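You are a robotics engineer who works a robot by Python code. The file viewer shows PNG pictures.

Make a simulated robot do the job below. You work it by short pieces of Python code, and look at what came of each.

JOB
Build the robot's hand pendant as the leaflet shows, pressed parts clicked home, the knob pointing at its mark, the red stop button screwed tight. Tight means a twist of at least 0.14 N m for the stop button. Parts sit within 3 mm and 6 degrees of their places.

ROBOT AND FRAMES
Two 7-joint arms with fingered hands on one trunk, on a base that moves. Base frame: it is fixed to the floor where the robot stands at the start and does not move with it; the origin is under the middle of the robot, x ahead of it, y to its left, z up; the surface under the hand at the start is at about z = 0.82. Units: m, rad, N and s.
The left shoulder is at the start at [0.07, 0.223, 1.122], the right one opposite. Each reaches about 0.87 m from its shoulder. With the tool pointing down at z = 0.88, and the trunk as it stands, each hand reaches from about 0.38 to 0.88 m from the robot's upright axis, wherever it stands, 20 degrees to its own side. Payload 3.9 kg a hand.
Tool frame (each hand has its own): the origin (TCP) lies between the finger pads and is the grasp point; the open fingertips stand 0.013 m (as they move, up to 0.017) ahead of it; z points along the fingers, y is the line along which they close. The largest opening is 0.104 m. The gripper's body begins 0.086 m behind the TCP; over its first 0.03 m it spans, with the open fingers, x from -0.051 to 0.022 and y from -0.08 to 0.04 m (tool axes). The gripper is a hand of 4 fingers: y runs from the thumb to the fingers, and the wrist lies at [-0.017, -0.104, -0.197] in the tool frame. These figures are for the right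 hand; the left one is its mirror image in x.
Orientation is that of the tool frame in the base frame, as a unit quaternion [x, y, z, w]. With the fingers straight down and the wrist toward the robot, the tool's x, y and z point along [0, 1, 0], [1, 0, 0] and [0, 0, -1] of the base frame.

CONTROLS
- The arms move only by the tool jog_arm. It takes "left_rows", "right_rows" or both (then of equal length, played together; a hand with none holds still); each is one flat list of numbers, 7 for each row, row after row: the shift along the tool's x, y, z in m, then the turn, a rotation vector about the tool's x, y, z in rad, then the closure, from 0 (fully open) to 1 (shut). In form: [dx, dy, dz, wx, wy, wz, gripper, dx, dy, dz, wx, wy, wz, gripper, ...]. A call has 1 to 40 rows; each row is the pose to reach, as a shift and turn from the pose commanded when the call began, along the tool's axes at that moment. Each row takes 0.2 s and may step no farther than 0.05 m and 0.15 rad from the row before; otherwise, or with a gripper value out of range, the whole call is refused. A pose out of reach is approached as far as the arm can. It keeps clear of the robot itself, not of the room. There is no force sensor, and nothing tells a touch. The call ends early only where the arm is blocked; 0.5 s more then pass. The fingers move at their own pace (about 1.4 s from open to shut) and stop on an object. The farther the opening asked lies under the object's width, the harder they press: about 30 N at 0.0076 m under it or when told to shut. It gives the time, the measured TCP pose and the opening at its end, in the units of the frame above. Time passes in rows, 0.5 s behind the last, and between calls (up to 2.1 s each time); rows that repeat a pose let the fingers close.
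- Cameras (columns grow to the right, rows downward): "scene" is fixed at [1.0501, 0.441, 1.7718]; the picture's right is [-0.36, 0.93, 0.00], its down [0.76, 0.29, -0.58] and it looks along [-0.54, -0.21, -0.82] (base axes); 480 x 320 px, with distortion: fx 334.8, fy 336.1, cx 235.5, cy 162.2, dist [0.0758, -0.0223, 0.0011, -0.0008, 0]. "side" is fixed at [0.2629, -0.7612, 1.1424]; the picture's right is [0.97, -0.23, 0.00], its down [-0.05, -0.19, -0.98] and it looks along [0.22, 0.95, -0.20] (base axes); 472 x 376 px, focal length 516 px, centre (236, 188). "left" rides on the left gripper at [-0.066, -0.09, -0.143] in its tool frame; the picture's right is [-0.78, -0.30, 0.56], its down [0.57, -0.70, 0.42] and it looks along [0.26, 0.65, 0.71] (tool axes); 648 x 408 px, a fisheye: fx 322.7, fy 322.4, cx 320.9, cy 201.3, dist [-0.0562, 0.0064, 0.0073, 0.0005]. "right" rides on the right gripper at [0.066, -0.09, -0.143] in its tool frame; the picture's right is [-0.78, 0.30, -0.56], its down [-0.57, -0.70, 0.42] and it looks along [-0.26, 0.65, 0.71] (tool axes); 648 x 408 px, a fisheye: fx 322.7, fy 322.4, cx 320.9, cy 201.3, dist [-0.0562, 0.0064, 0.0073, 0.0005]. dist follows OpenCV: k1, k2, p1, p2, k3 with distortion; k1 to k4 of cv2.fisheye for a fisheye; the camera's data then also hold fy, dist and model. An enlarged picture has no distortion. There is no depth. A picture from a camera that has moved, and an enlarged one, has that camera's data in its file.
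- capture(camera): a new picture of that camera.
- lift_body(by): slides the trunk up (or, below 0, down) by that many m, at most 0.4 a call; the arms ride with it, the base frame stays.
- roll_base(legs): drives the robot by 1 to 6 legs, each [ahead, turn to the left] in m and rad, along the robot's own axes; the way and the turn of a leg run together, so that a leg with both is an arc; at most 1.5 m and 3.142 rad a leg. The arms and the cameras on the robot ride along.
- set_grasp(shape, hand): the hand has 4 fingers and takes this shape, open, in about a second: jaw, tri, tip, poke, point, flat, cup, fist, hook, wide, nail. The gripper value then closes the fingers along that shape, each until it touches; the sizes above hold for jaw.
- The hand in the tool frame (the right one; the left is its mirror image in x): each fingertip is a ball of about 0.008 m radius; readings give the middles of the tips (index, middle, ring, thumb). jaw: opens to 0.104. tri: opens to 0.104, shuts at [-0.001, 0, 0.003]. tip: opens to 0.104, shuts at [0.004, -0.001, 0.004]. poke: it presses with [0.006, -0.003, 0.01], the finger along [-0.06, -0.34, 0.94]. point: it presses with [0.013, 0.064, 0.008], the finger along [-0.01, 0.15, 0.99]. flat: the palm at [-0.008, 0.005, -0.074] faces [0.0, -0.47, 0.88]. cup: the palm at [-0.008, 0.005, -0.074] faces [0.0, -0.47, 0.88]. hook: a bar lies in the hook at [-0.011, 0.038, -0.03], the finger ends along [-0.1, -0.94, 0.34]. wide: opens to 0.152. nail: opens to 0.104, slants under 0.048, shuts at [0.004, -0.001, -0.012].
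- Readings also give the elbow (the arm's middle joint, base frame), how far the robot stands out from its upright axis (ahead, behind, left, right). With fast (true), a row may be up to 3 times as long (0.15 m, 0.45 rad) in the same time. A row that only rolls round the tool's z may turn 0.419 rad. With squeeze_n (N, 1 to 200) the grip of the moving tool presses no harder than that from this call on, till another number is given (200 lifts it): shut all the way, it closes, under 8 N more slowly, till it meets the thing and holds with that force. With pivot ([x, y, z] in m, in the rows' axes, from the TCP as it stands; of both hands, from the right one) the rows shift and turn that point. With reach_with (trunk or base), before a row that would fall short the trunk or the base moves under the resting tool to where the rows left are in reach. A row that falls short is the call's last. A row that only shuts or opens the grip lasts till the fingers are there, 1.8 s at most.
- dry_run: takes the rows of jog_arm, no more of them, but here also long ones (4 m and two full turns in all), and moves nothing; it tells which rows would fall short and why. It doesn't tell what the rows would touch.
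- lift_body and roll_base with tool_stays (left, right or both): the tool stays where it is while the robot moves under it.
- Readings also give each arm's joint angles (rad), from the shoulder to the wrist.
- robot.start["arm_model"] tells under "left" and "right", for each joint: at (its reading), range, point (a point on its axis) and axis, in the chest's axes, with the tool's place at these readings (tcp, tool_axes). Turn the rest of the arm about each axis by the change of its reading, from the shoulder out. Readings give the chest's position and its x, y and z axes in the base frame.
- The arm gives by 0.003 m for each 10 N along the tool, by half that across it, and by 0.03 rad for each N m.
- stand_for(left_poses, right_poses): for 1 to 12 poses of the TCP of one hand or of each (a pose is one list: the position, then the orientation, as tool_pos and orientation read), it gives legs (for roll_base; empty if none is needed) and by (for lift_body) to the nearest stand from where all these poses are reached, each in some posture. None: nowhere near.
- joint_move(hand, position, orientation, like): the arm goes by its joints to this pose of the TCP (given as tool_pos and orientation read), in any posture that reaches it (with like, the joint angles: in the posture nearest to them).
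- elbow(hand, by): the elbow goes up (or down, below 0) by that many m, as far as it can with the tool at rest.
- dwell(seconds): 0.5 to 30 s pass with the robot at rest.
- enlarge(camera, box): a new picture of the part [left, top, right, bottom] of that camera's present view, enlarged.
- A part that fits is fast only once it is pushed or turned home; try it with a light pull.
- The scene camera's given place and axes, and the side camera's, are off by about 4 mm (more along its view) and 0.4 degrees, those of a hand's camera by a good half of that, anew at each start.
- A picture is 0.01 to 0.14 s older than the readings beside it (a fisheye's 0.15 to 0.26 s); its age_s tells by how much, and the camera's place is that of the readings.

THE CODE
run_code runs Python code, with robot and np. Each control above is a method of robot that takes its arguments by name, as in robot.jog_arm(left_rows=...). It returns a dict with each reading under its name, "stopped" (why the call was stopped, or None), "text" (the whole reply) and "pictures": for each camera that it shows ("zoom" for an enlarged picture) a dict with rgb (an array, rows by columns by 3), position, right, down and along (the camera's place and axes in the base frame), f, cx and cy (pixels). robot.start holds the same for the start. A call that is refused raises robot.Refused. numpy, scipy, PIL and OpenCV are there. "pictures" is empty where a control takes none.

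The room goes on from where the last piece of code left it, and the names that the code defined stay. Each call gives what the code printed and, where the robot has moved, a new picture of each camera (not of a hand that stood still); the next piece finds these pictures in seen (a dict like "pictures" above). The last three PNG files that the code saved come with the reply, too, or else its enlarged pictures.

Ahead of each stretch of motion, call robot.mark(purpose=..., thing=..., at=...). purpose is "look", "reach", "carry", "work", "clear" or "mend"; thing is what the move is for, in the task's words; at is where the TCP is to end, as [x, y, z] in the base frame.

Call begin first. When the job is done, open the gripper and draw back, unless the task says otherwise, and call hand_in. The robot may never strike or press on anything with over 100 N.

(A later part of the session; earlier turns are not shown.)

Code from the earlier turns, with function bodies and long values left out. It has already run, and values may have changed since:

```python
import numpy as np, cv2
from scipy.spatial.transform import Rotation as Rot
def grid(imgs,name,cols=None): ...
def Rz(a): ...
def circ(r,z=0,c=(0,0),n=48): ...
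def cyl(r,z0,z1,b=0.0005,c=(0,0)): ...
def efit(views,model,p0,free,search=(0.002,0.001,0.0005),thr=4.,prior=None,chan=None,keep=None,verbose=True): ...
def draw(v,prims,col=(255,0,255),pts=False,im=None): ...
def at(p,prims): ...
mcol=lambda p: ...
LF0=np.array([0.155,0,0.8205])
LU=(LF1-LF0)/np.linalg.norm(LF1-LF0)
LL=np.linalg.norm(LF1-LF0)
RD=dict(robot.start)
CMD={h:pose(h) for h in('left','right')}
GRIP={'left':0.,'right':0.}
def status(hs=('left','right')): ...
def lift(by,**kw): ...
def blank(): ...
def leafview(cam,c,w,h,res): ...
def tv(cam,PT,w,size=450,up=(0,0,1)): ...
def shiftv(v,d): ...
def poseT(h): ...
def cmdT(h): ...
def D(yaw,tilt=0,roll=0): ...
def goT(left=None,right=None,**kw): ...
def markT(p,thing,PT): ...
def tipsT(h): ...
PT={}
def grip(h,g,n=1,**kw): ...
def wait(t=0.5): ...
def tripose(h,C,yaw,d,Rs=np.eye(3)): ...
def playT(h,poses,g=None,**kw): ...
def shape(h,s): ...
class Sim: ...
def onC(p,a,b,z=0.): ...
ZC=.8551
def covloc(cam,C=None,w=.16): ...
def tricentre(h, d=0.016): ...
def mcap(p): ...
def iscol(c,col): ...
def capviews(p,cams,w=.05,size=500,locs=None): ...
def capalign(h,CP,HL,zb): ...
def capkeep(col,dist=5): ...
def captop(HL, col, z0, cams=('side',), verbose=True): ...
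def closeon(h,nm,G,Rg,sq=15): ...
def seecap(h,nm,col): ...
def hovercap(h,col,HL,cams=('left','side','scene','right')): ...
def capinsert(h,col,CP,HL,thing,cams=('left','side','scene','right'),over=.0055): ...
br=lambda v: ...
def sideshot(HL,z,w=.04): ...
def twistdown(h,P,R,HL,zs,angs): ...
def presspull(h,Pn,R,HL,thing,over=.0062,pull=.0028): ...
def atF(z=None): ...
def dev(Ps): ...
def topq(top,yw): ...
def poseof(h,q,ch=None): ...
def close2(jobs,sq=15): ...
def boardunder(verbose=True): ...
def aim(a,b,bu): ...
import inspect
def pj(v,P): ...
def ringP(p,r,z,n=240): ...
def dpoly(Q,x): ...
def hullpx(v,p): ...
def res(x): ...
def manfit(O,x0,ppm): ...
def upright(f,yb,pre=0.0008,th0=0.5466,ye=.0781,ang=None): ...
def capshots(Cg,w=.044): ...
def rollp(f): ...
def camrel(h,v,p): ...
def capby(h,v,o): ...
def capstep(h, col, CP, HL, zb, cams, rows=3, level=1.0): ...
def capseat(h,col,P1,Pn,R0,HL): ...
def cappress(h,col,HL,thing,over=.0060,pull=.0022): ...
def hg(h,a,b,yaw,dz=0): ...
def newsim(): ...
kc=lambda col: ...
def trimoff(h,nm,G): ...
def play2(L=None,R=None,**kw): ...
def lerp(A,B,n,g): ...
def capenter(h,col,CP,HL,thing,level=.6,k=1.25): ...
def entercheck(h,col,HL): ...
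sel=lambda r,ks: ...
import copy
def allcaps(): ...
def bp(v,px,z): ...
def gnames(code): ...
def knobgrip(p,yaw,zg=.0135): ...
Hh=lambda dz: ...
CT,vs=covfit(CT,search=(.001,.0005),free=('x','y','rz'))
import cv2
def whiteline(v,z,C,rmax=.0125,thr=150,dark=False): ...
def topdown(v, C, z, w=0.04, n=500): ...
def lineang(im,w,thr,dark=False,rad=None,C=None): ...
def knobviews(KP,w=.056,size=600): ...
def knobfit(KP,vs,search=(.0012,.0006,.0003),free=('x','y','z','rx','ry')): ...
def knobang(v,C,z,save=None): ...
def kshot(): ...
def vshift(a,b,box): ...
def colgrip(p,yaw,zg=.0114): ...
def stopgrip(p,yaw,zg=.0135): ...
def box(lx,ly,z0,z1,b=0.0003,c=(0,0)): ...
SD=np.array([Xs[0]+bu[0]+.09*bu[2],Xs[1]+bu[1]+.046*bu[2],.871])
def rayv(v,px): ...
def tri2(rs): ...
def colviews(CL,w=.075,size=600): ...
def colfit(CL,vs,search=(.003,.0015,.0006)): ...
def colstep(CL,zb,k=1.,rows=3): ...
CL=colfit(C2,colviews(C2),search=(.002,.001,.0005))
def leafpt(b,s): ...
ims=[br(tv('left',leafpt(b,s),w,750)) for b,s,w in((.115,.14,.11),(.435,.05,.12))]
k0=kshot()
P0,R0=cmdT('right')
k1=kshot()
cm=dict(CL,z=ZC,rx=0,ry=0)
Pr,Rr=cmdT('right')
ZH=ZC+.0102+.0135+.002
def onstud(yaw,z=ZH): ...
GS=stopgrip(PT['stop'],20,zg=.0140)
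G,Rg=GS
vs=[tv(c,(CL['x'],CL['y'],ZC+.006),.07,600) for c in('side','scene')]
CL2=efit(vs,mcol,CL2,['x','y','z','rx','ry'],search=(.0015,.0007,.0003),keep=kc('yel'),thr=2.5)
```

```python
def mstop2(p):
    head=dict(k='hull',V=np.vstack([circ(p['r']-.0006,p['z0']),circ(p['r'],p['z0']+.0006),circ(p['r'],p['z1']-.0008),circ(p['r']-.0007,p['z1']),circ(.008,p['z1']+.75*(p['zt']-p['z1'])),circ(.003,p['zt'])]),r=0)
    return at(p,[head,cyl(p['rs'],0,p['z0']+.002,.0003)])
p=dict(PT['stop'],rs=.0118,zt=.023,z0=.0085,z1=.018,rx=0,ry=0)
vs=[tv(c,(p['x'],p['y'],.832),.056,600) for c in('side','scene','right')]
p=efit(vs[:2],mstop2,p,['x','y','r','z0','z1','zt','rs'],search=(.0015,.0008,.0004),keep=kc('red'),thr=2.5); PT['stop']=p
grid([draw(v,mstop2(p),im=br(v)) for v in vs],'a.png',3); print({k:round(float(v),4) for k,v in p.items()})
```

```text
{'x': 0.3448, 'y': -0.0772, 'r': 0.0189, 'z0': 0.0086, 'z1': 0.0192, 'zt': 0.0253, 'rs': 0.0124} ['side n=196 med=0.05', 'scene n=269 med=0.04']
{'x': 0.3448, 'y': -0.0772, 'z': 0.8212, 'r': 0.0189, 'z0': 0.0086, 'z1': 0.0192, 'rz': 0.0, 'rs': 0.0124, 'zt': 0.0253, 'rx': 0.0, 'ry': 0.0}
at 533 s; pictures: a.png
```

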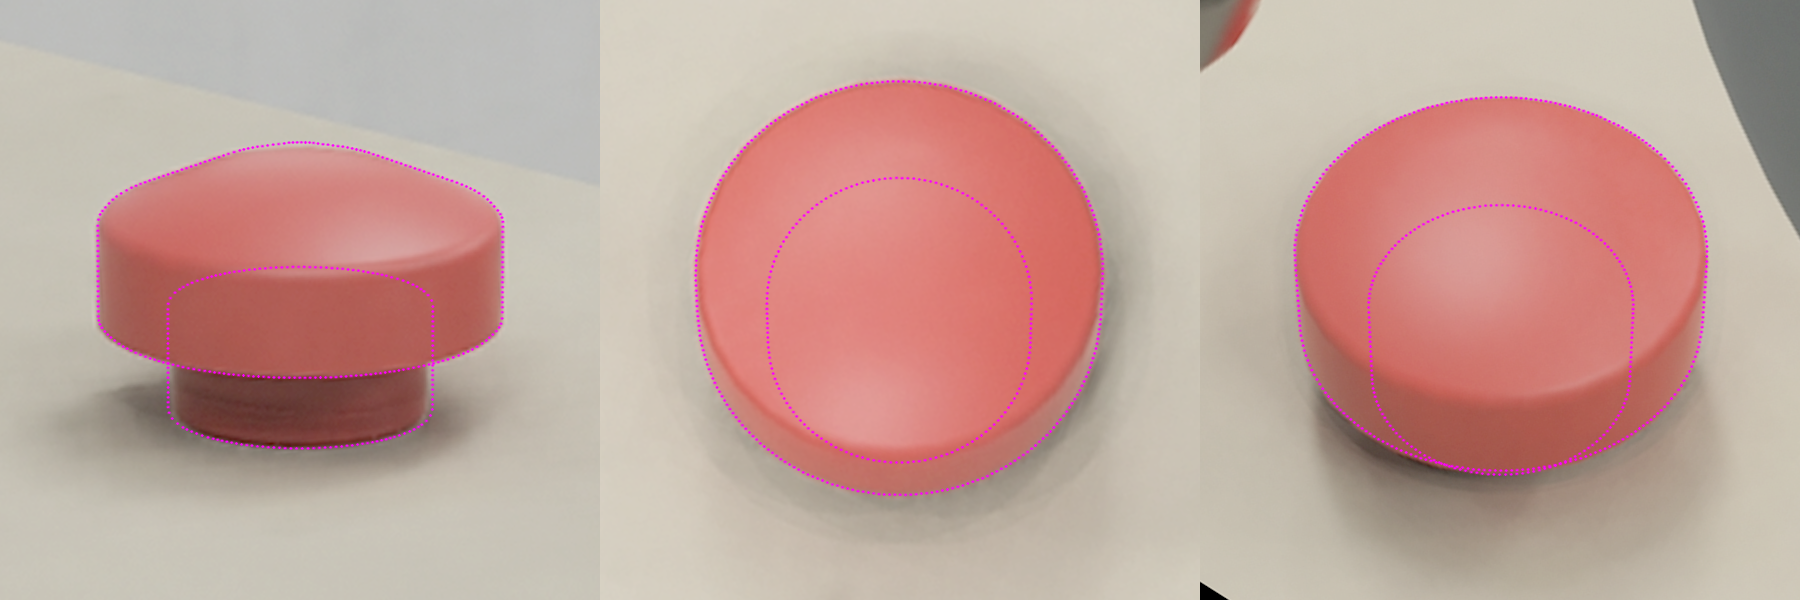

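```python
import inspect, linecache
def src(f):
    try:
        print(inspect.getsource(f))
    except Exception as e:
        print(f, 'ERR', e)
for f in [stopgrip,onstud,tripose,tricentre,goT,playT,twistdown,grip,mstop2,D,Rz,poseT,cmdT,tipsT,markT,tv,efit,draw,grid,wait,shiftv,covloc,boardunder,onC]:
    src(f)
print(PT['stop'],SD,CT,ZC)
status()
```

```text
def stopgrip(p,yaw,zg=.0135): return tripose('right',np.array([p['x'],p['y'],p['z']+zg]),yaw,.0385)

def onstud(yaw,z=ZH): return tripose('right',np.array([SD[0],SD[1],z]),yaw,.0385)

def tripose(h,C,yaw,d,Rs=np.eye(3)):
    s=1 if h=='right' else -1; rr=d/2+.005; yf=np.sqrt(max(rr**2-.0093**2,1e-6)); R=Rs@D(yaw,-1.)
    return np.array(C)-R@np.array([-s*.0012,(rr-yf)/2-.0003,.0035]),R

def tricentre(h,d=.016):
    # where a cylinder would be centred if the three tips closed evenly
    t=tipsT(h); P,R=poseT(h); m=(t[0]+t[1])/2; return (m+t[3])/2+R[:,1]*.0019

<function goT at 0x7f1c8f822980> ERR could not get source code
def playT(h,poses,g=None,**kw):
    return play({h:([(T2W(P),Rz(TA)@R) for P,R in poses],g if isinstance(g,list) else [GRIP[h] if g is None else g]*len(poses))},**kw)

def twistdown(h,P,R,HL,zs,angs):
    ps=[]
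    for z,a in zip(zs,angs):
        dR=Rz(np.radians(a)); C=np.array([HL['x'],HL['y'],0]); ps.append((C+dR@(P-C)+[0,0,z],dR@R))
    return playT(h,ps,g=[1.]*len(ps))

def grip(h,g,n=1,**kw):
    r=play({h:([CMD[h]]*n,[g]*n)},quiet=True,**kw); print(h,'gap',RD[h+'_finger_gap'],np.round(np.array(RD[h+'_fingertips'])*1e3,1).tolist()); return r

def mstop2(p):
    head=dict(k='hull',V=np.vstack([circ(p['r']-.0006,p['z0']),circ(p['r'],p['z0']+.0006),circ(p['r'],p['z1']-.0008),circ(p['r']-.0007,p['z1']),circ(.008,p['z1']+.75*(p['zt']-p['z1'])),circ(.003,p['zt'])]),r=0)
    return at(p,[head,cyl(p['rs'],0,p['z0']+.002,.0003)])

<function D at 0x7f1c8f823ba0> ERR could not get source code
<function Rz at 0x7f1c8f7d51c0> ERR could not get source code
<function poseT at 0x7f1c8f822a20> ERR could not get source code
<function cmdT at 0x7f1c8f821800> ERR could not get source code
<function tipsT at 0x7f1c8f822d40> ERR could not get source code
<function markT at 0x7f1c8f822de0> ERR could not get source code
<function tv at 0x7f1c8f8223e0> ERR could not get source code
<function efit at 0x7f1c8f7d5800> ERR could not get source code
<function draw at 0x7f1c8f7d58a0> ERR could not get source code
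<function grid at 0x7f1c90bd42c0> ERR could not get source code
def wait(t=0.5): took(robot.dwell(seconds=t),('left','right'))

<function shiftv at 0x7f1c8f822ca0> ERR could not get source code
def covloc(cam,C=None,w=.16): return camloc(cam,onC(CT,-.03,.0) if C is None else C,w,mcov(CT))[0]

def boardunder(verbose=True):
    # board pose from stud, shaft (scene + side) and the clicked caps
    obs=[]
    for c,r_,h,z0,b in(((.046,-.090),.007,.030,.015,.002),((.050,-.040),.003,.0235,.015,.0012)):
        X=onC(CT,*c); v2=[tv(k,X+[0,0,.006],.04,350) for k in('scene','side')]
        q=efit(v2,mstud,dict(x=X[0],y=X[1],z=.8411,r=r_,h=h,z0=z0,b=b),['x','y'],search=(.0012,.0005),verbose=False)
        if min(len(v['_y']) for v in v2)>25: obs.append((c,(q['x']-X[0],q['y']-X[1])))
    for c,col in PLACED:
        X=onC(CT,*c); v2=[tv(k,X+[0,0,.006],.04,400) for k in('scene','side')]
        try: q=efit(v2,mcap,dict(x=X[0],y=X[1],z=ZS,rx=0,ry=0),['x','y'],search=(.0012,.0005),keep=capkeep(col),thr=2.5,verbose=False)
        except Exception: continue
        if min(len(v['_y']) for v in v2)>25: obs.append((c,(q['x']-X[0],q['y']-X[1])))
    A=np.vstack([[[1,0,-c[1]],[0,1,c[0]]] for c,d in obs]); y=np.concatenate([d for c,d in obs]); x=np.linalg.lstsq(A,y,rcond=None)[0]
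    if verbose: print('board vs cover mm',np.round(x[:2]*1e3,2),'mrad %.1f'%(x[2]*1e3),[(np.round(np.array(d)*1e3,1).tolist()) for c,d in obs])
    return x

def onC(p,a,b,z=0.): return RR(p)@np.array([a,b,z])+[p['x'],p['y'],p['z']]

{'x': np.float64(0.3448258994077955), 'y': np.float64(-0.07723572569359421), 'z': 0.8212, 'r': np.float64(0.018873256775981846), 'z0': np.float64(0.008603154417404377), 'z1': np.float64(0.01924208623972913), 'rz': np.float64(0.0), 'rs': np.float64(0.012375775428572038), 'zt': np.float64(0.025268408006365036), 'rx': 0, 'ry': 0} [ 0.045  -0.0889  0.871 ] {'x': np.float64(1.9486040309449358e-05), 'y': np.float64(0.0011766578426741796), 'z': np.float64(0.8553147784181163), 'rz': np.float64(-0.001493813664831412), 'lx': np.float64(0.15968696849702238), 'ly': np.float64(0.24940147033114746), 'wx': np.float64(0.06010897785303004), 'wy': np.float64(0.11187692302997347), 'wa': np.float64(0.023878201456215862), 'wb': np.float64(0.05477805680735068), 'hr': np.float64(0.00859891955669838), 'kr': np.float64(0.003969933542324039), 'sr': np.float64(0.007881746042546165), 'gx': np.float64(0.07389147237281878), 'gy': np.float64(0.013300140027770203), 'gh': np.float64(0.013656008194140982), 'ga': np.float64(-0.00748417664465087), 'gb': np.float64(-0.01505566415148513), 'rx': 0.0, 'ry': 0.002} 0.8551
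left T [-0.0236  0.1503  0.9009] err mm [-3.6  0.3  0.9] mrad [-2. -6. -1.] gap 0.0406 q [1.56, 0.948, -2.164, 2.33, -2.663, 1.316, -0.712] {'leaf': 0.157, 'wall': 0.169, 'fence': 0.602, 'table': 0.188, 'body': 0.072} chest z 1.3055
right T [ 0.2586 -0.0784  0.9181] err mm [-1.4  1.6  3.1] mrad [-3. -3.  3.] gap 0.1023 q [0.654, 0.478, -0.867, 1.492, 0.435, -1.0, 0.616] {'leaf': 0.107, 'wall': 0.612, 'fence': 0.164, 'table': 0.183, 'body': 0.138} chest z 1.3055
at 533 s; pictures: none, as the robot has not moved
```

```python
import re
def findsrc(name):
    out=None
    for i in range(0,400):
        L=linecache.getlines('code%d'%i)
        if not L: continue
        txt=''.join(L)
        m=re.search(r'^def '+name+r'\(.*?(?=^\S|\Z)',txt,flags=re.S|re.M)
        if m:
            # re-find whole def
            lines=txt.split('\n'); k=[j for j,l in enumerate(lines) if l.startswith('def '+name+'(')][-1]
            e=k+1
            while e<len(lines) and (lines[e].startswith(' ') or lines[e]==''): e+=1
            out=(i,'\n'.join(lines[k:e]))
    return out
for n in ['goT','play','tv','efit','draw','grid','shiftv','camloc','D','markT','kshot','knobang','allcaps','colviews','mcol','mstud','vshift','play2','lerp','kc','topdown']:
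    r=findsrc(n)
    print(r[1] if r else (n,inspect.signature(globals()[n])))
ims=[]
for c in ['scene','side','left','right']:
    r=robot.capture(camera=c); ims.append(r['pictures'][c]['rgb'])
from PIL import Image
W=Image.new('RGB',(1296,816))
for i,im in enumerate(ims): W.paste(Image.fromarray(np.asarray(im,np.uint8)),((i%2)*648,(i//2)*408))
W.save('a.png')
```

```text
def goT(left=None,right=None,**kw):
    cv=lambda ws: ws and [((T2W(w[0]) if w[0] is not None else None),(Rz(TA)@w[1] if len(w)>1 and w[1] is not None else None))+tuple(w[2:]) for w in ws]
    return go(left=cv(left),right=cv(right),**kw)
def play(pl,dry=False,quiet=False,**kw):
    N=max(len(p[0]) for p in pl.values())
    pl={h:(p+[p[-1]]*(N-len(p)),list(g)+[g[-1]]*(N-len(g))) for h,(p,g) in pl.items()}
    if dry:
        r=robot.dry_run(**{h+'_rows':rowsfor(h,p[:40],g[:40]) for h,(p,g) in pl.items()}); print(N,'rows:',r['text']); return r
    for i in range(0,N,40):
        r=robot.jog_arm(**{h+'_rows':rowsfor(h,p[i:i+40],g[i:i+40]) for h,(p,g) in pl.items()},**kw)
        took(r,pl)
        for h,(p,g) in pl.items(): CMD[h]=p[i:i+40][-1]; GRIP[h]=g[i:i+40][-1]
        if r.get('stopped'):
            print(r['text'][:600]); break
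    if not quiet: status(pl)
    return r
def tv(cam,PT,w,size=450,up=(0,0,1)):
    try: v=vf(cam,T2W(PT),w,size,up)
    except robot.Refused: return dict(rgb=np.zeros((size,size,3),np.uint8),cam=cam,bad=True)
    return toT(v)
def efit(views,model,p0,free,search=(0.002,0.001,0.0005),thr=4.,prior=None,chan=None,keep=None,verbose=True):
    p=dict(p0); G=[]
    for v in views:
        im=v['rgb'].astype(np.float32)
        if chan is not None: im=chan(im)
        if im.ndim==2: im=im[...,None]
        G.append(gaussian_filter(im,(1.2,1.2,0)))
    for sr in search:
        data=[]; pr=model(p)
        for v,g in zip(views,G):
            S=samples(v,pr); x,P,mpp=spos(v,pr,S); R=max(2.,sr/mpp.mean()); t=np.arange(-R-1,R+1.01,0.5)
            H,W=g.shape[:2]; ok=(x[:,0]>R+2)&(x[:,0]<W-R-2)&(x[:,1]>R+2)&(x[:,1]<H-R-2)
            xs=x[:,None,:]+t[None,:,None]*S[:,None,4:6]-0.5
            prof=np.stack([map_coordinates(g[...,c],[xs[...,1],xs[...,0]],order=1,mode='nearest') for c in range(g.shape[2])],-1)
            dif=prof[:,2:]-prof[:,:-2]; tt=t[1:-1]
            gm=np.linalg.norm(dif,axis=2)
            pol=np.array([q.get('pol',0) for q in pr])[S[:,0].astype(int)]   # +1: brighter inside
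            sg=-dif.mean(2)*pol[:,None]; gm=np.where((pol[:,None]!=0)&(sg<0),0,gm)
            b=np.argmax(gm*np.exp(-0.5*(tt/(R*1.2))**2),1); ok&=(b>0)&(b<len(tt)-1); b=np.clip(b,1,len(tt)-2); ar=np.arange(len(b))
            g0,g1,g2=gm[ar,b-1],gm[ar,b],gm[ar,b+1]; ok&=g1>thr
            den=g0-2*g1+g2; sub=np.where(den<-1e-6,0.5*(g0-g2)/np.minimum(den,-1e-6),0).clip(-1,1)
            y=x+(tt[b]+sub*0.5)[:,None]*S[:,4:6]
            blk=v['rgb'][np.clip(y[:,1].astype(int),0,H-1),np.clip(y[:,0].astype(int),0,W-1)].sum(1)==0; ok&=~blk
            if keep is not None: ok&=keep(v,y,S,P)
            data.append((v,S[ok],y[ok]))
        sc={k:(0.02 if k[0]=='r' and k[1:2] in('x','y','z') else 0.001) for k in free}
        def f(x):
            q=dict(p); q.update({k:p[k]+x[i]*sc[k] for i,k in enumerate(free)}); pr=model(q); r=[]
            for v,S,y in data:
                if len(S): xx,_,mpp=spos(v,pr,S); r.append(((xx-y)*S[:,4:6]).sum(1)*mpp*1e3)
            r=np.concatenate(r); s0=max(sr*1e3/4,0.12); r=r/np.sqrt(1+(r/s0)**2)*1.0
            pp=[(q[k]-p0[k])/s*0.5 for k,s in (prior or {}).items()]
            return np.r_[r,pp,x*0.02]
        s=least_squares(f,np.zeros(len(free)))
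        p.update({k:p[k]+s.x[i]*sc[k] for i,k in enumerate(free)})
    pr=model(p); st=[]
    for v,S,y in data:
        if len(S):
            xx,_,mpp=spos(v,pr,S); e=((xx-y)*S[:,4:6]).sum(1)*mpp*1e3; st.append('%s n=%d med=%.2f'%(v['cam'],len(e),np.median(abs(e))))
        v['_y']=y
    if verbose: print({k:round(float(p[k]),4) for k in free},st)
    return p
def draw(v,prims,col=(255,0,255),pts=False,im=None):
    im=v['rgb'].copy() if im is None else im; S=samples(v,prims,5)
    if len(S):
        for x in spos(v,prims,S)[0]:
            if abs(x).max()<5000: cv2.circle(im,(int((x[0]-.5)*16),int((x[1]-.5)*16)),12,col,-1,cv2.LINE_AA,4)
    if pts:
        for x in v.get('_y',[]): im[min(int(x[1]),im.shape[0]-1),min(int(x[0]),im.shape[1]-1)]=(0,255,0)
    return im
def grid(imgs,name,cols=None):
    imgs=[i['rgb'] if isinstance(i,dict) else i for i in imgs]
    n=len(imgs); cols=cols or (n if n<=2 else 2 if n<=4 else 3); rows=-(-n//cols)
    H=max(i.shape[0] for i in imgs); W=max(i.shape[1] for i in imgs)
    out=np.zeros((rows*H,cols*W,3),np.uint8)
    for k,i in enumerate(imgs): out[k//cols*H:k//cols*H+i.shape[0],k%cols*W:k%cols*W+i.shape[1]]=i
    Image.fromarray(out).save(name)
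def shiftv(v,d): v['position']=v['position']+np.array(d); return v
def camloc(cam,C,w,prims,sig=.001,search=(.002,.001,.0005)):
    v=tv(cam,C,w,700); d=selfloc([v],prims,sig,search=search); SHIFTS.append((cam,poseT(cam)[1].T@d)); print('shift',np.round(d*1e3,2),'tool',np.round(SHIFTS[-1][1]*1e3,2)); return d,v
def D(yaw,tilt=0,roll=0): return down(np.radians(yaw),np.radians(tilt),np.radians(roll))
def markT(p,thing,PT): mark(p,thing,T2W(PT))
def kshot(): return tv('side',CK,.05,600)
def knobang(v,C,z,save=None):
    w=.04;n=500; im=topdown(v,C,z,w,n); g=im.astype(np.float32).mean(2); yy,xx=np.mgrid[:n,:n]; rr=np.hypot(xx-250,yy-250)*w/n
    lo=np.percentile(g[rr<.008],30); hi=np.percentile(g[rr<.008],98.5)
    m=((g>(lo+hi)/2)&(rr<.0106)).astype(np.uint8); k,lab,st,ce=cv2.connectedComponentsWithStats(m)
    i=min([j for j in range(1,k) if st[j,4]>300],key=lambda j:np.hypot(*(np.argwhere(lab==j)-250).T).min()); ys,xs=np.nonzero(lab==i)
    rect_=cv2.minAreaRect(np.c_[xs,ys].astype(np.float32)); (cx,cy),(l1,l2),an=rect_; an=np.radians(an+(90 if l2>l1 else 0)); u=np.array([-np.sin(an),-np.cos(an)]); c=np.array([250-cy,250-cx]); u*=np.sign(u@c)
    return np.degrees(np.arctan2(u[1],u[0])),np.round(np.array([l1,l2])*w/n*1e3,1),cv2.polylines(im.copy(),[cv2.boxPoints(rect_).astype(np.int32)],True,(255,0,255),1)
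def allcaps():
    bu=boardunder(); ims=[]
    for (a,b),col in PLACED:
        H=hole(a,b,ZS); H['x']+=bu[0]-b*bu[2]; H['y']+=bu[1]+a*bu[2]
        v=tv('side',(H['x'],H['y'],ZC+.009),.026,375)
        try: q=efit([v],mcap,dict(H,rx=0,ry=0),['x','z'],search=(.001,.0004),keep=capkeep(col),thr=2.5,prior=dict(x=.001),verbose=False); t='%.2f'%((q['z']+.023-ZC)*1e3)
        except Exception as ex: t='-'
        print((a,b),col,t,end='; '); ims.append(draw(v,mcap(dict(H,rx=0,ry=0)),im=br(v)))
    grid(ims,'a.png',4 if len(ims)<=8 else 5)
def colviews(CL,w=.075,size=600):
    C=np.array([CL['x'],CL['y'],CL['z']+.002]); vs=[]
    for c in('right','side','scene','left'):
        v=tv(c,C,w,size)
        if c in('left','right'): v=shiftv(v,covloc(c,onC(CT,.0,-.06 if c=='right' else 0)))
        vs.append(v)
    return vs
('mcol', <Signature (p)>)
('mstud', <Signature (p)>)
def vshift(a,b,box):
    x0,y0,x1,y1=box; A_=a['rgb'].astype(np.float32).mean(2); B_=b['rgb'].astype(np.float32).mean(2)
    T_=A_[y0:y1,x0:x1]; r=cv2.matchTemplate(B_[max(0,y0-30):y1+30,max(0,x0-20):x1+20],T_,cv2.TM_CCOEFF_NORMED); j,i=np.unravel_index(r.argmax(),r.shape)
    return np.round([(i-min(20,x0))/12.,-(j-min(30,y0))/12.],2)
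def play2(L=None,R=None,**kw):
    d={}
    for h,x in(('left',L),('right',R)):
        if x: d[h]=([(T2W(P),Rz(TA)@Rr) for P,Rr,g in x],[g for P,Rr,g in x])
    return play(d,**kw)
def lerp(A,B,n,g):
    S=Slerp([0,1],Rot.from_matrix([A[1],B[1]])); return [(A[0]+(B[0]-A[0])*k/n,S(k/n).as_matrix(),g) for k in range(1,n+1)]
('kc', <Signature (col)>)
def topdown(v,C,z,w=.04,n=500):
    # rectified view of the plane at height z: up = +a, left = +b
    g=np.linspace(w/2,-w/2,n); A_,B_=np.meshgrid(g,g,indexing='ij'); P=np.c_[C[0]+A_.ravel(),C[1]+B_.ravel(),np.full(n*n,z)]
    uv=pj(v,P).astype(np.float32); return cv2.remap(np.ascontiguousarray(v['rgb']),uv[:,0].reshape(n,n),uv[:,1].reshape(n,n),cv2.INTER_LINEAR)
at 533 s; pictures: a.png
```

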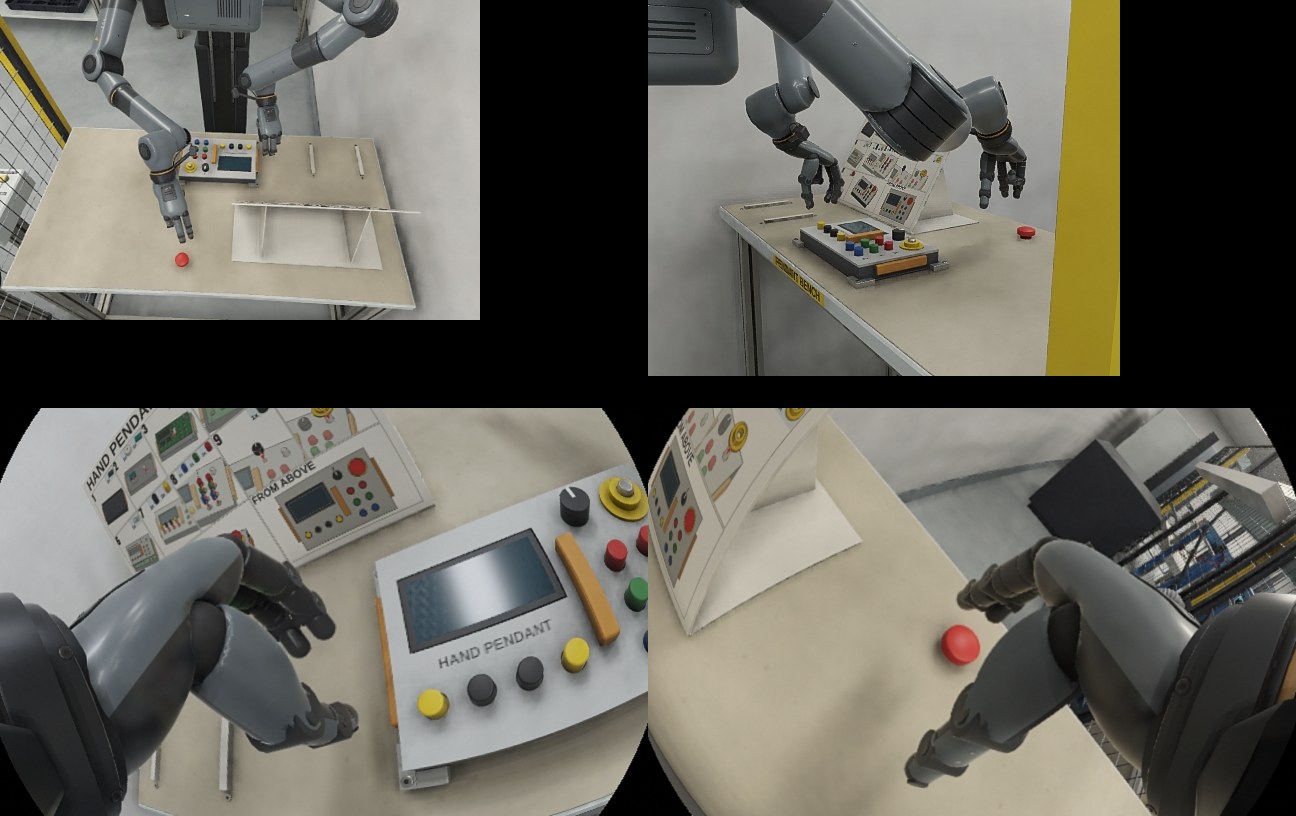

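```python
p=PT['stop']; C=np.array([p['x'],p['y'],p['z']+.013])
vs=[tv(c,C,.07,500) for c in('scene','side','right')]
q=efit(vs[:2],mstop2,p,['x','y'],search=(.0015,.0006),keep=kc('red'))
q3=efit(vs[2:],mstop2,q,['x','y'],search=(.003,.001,.0006),keep=kc('red'))
z=robot.enlarge(camera='right',box=[0,0,130,130])['pictures']['zoom']['rgb']
z2=robot.enlarge(camera='left',box=[240,0,440,150])['pictures']['zoom']['rgb']
grid([draw(v,mstop2(q),im=br(v)) for v in vs]+[cv2.resize(z,(500,500)),cv2.resize(z2,(500,375))],'a.png',3)
for n in ['go','Sim','down','rowsfor']:
    r=findsrc(n)
    print(r[1] if r else n)
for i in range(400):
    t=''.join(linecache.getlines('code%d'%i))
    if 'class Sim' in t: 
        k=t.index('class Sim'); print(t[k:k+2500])
```

```text
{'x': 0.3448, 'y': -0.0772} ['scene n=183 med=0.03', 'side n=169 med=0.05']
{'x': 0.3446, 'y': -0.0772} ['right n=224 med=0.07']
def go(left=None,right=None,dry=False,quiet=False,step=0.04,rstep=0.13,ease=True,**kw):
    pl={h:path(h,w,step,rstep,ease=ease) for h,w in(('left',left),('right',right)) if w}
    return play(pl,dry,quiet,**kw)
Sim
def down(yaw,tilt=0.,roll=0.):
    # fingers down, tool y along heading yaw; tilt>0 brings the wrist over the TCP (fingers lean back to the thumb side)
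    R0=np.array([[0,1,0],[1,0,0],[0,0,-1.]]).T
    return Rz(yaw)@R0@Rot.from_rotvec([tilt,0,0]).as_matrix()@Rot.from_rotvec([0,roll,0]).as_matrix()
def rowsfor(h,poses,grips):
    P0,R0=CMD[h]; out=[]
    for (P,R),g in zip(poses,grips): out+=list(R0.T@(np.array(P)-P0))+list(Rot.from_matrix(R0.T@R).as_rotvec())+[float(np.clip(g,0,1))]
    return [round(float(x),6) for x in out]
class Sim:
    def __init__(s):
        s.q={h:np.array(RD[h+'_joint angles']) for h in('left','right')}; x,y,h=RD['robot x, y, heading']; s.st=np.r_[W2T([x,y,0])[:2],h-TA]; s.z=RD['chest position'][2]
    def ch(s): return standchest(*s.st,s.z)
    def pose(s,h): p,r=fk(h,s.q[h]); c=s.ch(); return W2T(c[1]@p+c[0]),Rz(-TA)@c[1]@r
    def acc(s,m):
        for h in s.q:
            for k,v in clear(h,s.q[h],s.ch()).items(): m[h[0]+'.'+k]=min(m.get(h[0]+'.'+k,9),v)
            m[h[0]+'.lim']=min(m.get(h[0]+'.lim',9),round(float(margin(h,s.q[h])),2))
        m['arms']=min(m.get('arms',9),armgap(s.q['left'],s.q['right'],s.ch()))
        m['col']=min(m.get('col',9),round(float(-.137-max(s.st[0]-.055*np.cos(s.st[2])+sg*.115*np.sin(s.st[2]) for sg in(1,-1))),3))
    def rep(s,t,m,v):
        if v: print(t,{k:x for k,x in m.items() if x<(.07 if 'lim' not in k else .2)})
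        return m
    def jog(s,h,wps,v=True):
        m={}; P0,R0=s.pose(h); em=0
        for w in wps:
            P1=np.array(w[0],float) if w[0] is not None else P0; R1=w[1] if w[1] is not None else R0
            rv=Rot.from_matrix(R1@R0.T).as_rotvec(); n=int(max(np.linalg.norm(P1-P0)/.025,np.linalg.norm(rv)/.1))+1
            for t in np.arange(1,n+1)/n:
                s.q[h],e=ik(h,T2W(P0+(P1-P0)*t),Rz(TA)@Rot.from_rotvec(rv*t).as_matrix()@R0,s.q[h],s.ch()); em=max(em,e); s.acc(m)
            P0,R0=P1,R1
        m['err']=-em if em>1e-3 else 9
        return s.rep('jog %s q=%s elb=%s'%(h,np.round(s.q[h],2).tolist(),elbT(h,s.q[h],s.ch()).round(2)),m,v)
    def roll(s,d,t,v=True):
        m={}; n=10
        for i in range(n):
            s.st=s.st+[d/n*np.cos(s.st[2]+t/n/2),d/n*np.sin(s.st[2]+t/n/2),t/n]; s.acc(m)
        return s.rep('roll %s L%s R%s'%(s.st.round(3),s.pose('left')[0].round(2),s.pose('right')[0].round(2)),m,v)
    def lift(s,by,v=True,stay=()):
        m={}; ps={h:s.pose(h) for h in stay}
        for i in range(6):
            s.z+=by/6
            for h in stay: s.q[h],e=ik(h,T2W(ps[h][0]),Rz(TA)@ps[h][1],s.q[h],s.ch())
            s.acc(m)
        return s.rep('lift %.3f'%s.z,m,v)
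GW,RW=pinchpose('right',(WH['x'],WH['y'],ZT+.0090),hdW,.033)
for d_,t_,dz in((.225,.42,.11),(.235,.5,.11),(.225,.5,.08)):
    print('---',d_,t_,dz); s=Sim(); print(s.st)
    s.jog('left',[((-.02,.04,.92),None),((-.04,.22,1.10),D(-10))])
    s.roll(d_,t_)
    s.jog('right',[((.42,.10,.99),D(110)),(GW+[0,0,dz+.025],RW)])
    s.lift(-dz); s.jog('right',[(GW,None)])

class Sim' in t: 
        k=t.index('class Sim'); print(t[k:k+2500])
at 533 s; pictures: a.png
```

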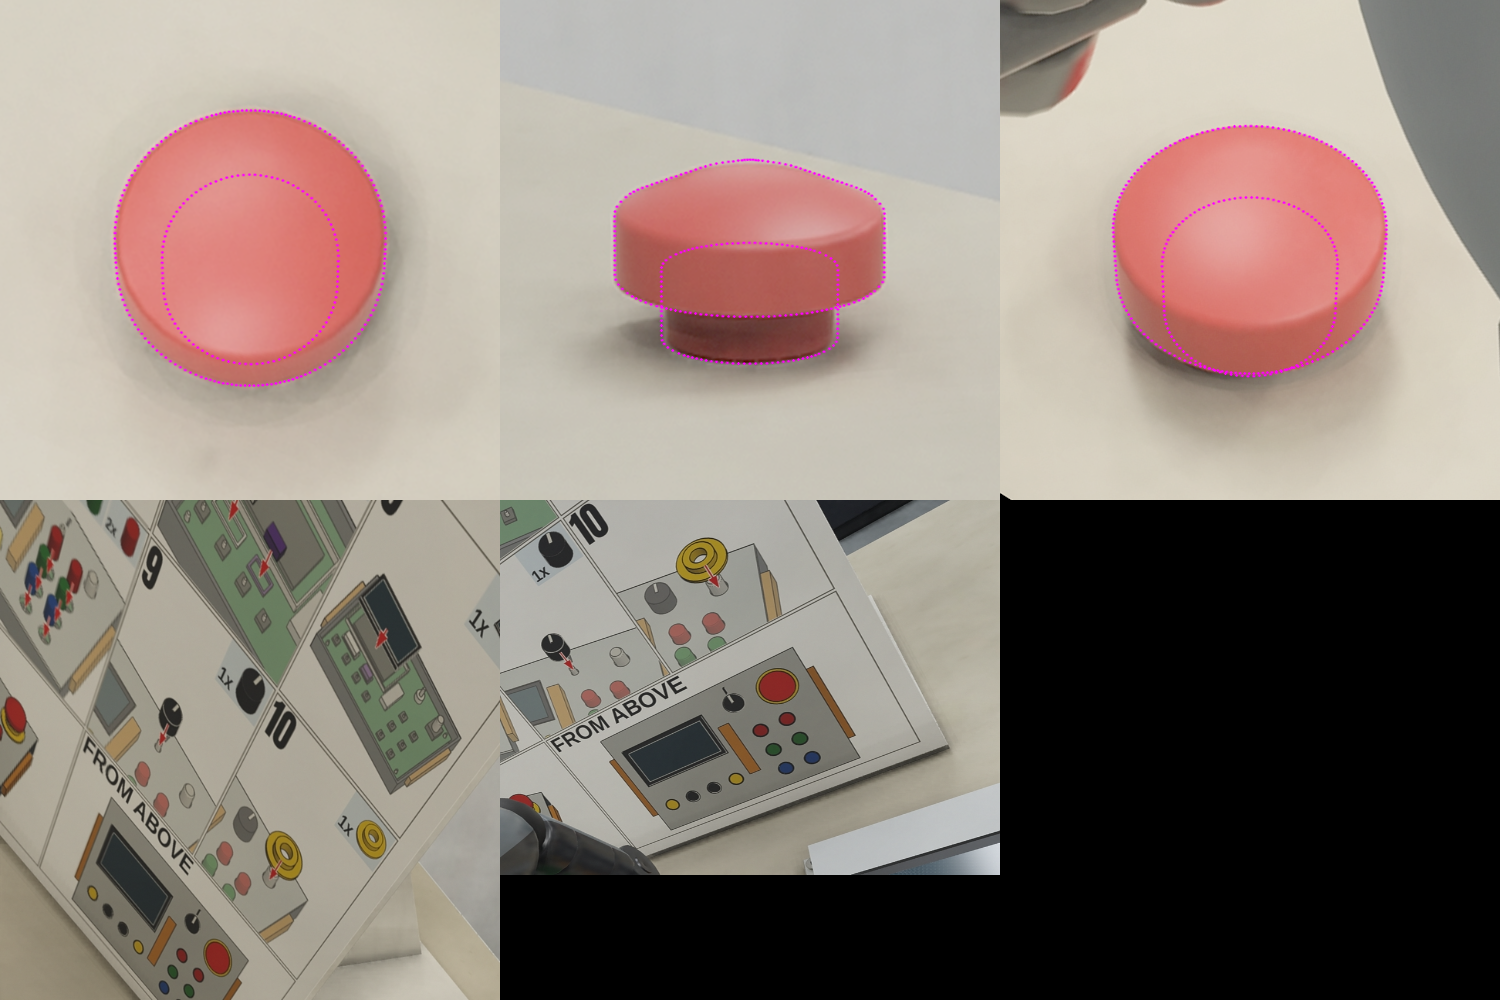

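```python
z=robot.enlarge(camera='side',box=[190,160,290,235])['pictures']['zoom']['rgb']
z2=robot.enlarge(camera='right',box=[0,40,90,230])['pictures']['zoom']['rgb']
grid([z,z2],'a.png',2)
print(ZH)
GS=stopgrip(PT['stop'],20,.014); print(GS[0])
for y1 in (165,180,200):
    s=Sim(); print('--',y1)
    s.jog('right',[(GS[0]+[-.02,0,.055],GS[1]),(GS[0]+[0,0,.025],None),(GS[0],None)])
    P,R=onstud(y1)
    s.jog('right',[(GS[0]+[0,0,.05],None),((.2,-.09,.925),D(20+(y1-20)*.5)),(P+[0,0,.035],R),(P,R)])
    for y in list(range(y1-30,0,-30))+[5]:
        s.jog('right',[onstud(y)])
```

```text
0.8807999999999999
[ 0.3438 -0.0763  0.8387]
-- 165
jog right q=[0.9, 0.19, -0.94, 0.7, 0.64, -0.62, 0.4] elb=[-0.07 -0.24  1.14] {'l.lim': 0.18}
jog right q=[0.84, 0.59, -1.08, 1.57, 1.65, -1.68, -1.84] elb=[-0.08 -0.35  1.16] {'l.lim': 0.18}
jog right q=[0.69, 0.71, -0.98, 1.72, 1.63, -1.42, -1.44] elb=[-0.12 -0.39  1.15] {'l.lim': 0.18}
jog right q=[0.52, 0.83, -0.91, 1.92, 1.45, -1.12, -0.98] elb=[-0.16 -0.43  1.14] {'l.lim': 0.18}
jog right q=[0.33, 0.88, -0.89, 2.09, 1.0, -0.91, -0.36] elb=[-0.21 -0.45  1.12] {'l.lim': 0.18, 'r.fence': 0.055}
jog right q=[0.09, 0.72, -0.83, 2.15, 0.39, -0.97, 0.24] elb=[-0.27 -0.42  1.08] {'l.lim': 0.18, 'r.fence': 0.056}
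jog right q=[-0.07, 0.47, -0.82, 2.1, -0.14, -1.17, 0.69] elb=[-0.32 -0.35  1.04] {'l.lim': 0.18, 'r.body': 0.064, 'arms': 0.065}
jog right q=[-0.09, 0.38, -0.83, 2.07, -0.28, -1.25, 0.82] elb=[-0.33 -0.33  1.03] {'l.lim': 0.18, 'r.body': 0.055, 'arms': 0.049}
-- 180
jog right q=[0.9, 0.19, -0.94, 0.7, 0.64, -0.62, 0.4] elb=[-0.07 -0.24  1.14] {'l.lim': 0.18}
jog right q=[0.89, 0.53, -1.14, 1.53, 1.62, -1.78, -2.02] elb=[-0.07 -0.33  1.16] {'l.lim': 0.18, 'r.lim': 0.18}
jog right q=[0.76, 0.64, -1.02, 1.64, 1.64, -1.56, -1.65] elb=[-0.1  -0.37  1.15] {'l.lim': 0.18}
jog right q=[0.6, 0.77, -0.93, 1.82, 1.56, -1.28, -1.23] elb=[-0.14 -0.41  1.14] {'l.lim': 0.18}
jog right q=[0.42, 0.86, -0.89, 2.01, 1.26, -1.0, -0.69] elb=[-0.19 -0.44  1.13] {'l.lim': 0.18, 'r.fence': 0.061}
jog right q=[0.2, 0.81, -0.85, 2.13, 0.69, -0.92, -0.04] elb=[-0.24 -0.44  1.1 ] {'l.lim': 0.18, 'r.fence': 0.057}
jog right q=[-0.01, 0.59, -0.81, 2.14, 0.11, -1.07, 0.46] elb=[-0.3  -0.39  1.05] {'l.lim': 0.18}
jog right q=[-0.1, 0.37, -0.82, 2.07, -0.29, -1.25, 0.81] elb=[-0.33 -0.33  1.03] {'l.lim': 0.18, 'r.body': 0.054, 'arms': 0.049}
-- 200
jog right q=[0.9, 0.19, -0.94, 0.7, 0.64, -0.62, 0.4] elb=[-0.07 -0.24  1.14] {'l.lim': 0.18}
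jog right q=[0.95, 0.47, -1.23, 1.51, 1.55, -1.88, -2.27] elb=[-0.06 -0.31  1.17] {'l.lim': 0.18, 'r.lim': 0.07}
jog right q=[0.84, 0.56, -1.09, 1.55, 1.63, -1.73, -1.9] elb=[-0.08 -0.34  1.16] {'l.lim': 0.18, 'r.lim': 0.14}
jog right q=[0.7, 0.68, -0.97, 1.69, 1.62, -1.48, -1.51] elb=[-0.11 -0.39  1.14] {'l.lim': 0.18}
jog right q=[0.53, 0.8, -0.89, 1.88, 1.48, -1.19, -1.07] elb=[-0.16 -0.42  1.14] {'l.lim': 0.18}
jog right q=[0.34, 0.86, -0.86, 2.07, 1.09, -0.95, -0.49] elb=[-0.21 -0.44  1.12] {'l.lim': 0.18, 'r.fence': 0.059}
jog right q=[0.11, 0.74, -0.81, 2.15, 0.48, -0.96, 0.13] elb=[-0.27 -0.42  1.08] {'l.lim': 0.18, 'r.fence': 0.059}
jog right q=[-0.07, 0.48, -0.8, 2.12, -0.07, -1.14, 0.59] elb=[-0.32 -0.36  1.04] {'l.lim': 0.18, 'r.body': 0.067}
jog right q=[-0.11, 0.35, -0.81, 2.06, -0.3, -1.24, 0.79] elb=[-0.33 -0.32  1.03] {'l.lim': 0.18, 'r.body': 0.052, 'arms': 0.049}
at 533 s; pictures: a.png
```

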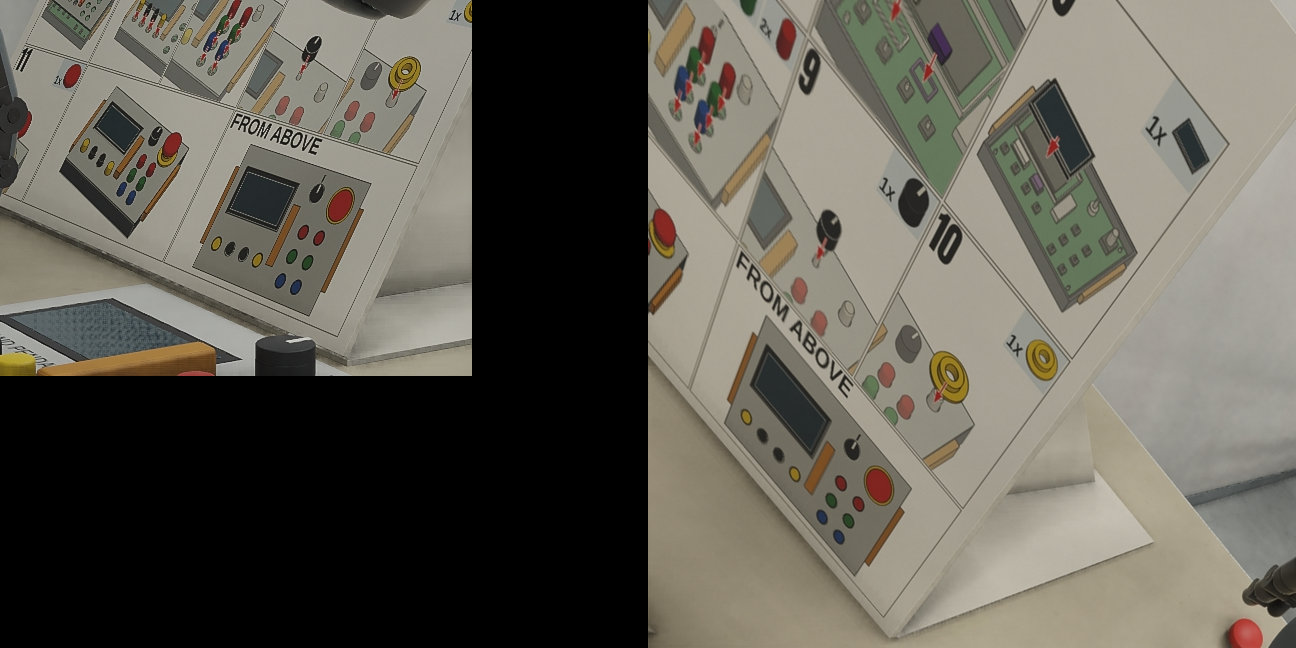

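```python
z=robot.enlarge(camera='side',box=[208,176,236,198])['pictures']['zoom']['rgb']
z2=robot.enlarge(camera='right',box=[0,80,30,115])['pictures']['zoom']['rgb']
grid([cv2.resize(z,None,fx=1.5,fy=1.5),cv2.resize(z2,None,fx=1.,fy=1.)],'a.png',2)
```

```text
at 533 s; pictures: a.png
```

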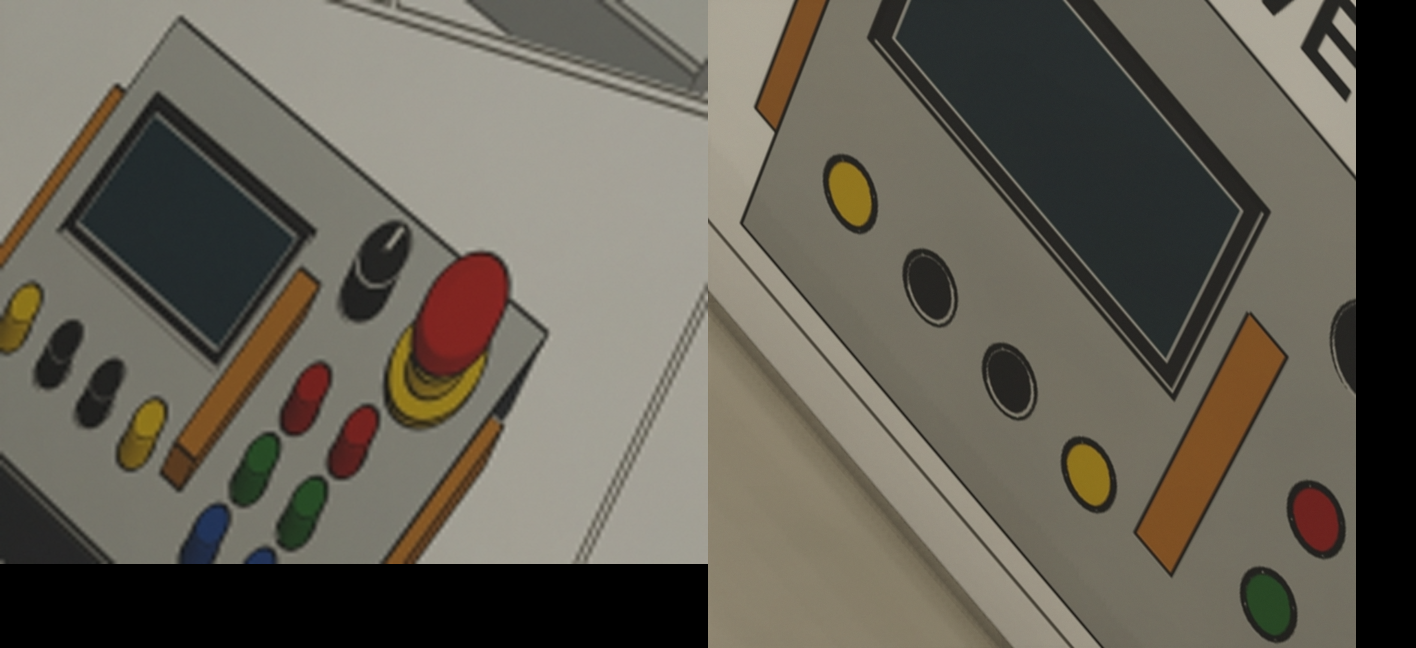

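```python
print(np.round(np.array(RD['right_fingertips'])*1e3,1)); print(np.round(np.array(RD['left_fingertips'])*1e3,1), RD['left_finger_gap'])
ims=[tv('side',poseT('right')[0]+[0,0,.02],.2,600),tv('side',poseT('left')[0]+[0,0,.02],.2,600),tv('left',poseT('left')[0]+[0,0,.0],.2,600),tv('side',onC(CT,.046,-.07,.01),.12,600)]
grid([br(v) for v in ims],'a.png',2)
print(GRIP, CMD['right'][0])
```

```text
[[ 11.9  54.4   3.9]
 [-11.3  59.5   4. ]
 [-30.7  -6.9 -53.9]
 [  0.  -60.1   1.4]]
[[ -7.9  29.3   4. ]
 [ 11.8  28.    4.1]
 [ 30.   -7.3 -53.3]
 [ -0.3 -28.6   3. ]] 0.0406
{'left': 0.6, 'right': 0} [0.716  0.1588 0.9133]
at 533 s; pictures: a.png
```

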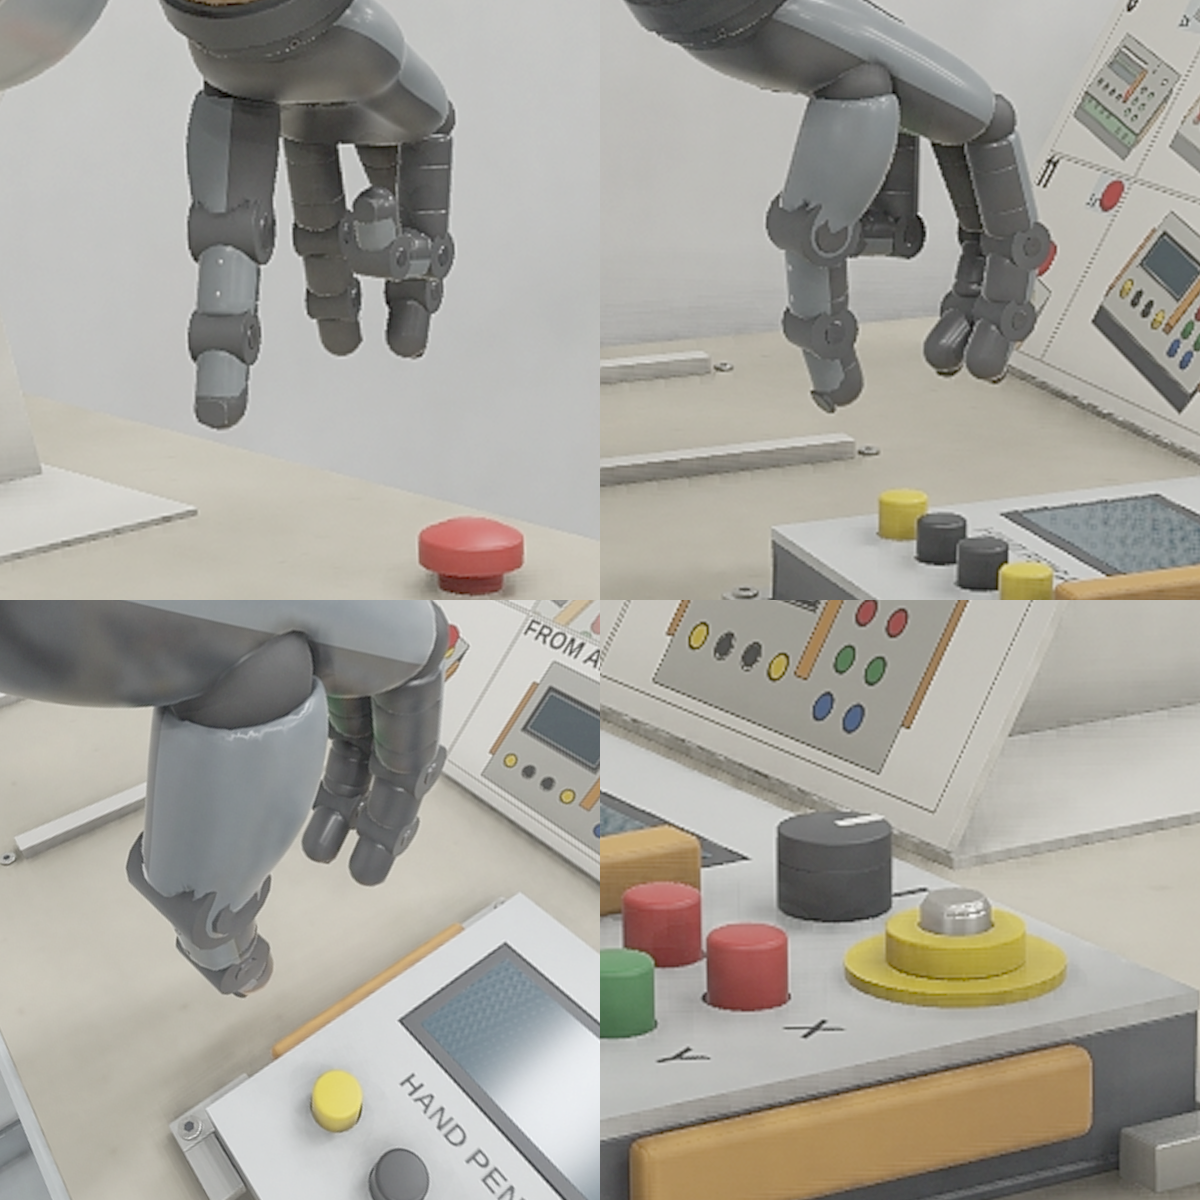

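```python
GS=stopgrip(PT['stop'],20,.0145); G,RG=GS
OFF=np.array([-.001,.0015,.002])
markT('reach','red stop button',G)
r=goT(right=[(G+[-.02,0,.055]-OFF,RG,.45),(G+[0,0,.028]-OFF,RG,.52,.025),(G+[0,0,.002]-OFF,RG,.52,.012)])
wait()
P,R=poseT('right'); print('err mm',np.round((P-G)*1e3,1), np.round(Rot.from_matrix(R@RG.T).as_rotvec()*1e3,1))
p=PT['stop']; C=np.array([p['x'],p['y'],p['z']+.013])
print(np.round((tipsT('right')-[p['x'],p['y'],p['z']])*1e3,1))
vs=[tv(c,C,.11,550) for c in('scene','side','right')]
q3=efit(vs[2:],mstop2,p,['x','y'],search=(.003,.001,.0006),keep=kc('red'))
def dtips(v,im,h='right'):
    for t in tipsT(h)[[0,1,3]]:
        x=pj(v,np.array([t]))[0]; e=pj(v,np.array([t+.008*np.array(v['right'])]))[0]
        cv2.circle(im,(int(x[0]),int(x[1])),int(np.hypot(*(e-x))),(0,255,255),1,cv2.LINE_AA)
    return im
grid([dtips(v,draw(v,mstop2(p),im=br(v))) for v in vs],'a.png',3)
```

```text
right T [ 0.3438 -0.0754  0.8414] err mm [-1.   2.4  2.2] mrad [-3. -1.  3.] gap 0.0493 q [0.922, 0.164, -0.929, 0.66, 0.654, -0.616, 0.363] {'leaf': 0.085, 'wall': 0.609, 'fence': 0.27, 'table': 0.119, 'body': 0.106} chest z 1.3055
err mm [0.  1.2 2.2] [-2.8 -0.5  3.1]
[[ 26.   22.6  16.4]
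 [ 33.9   3.6  17.1]
 [  2.2 -29.2  74.1]
 [-33.   -8.8  16.7]]
{'x': 0.3436, 'y': -0.0777} ['right n=113 med=0.07']
at 535 s; pictures: scene, right, side, a.png
```

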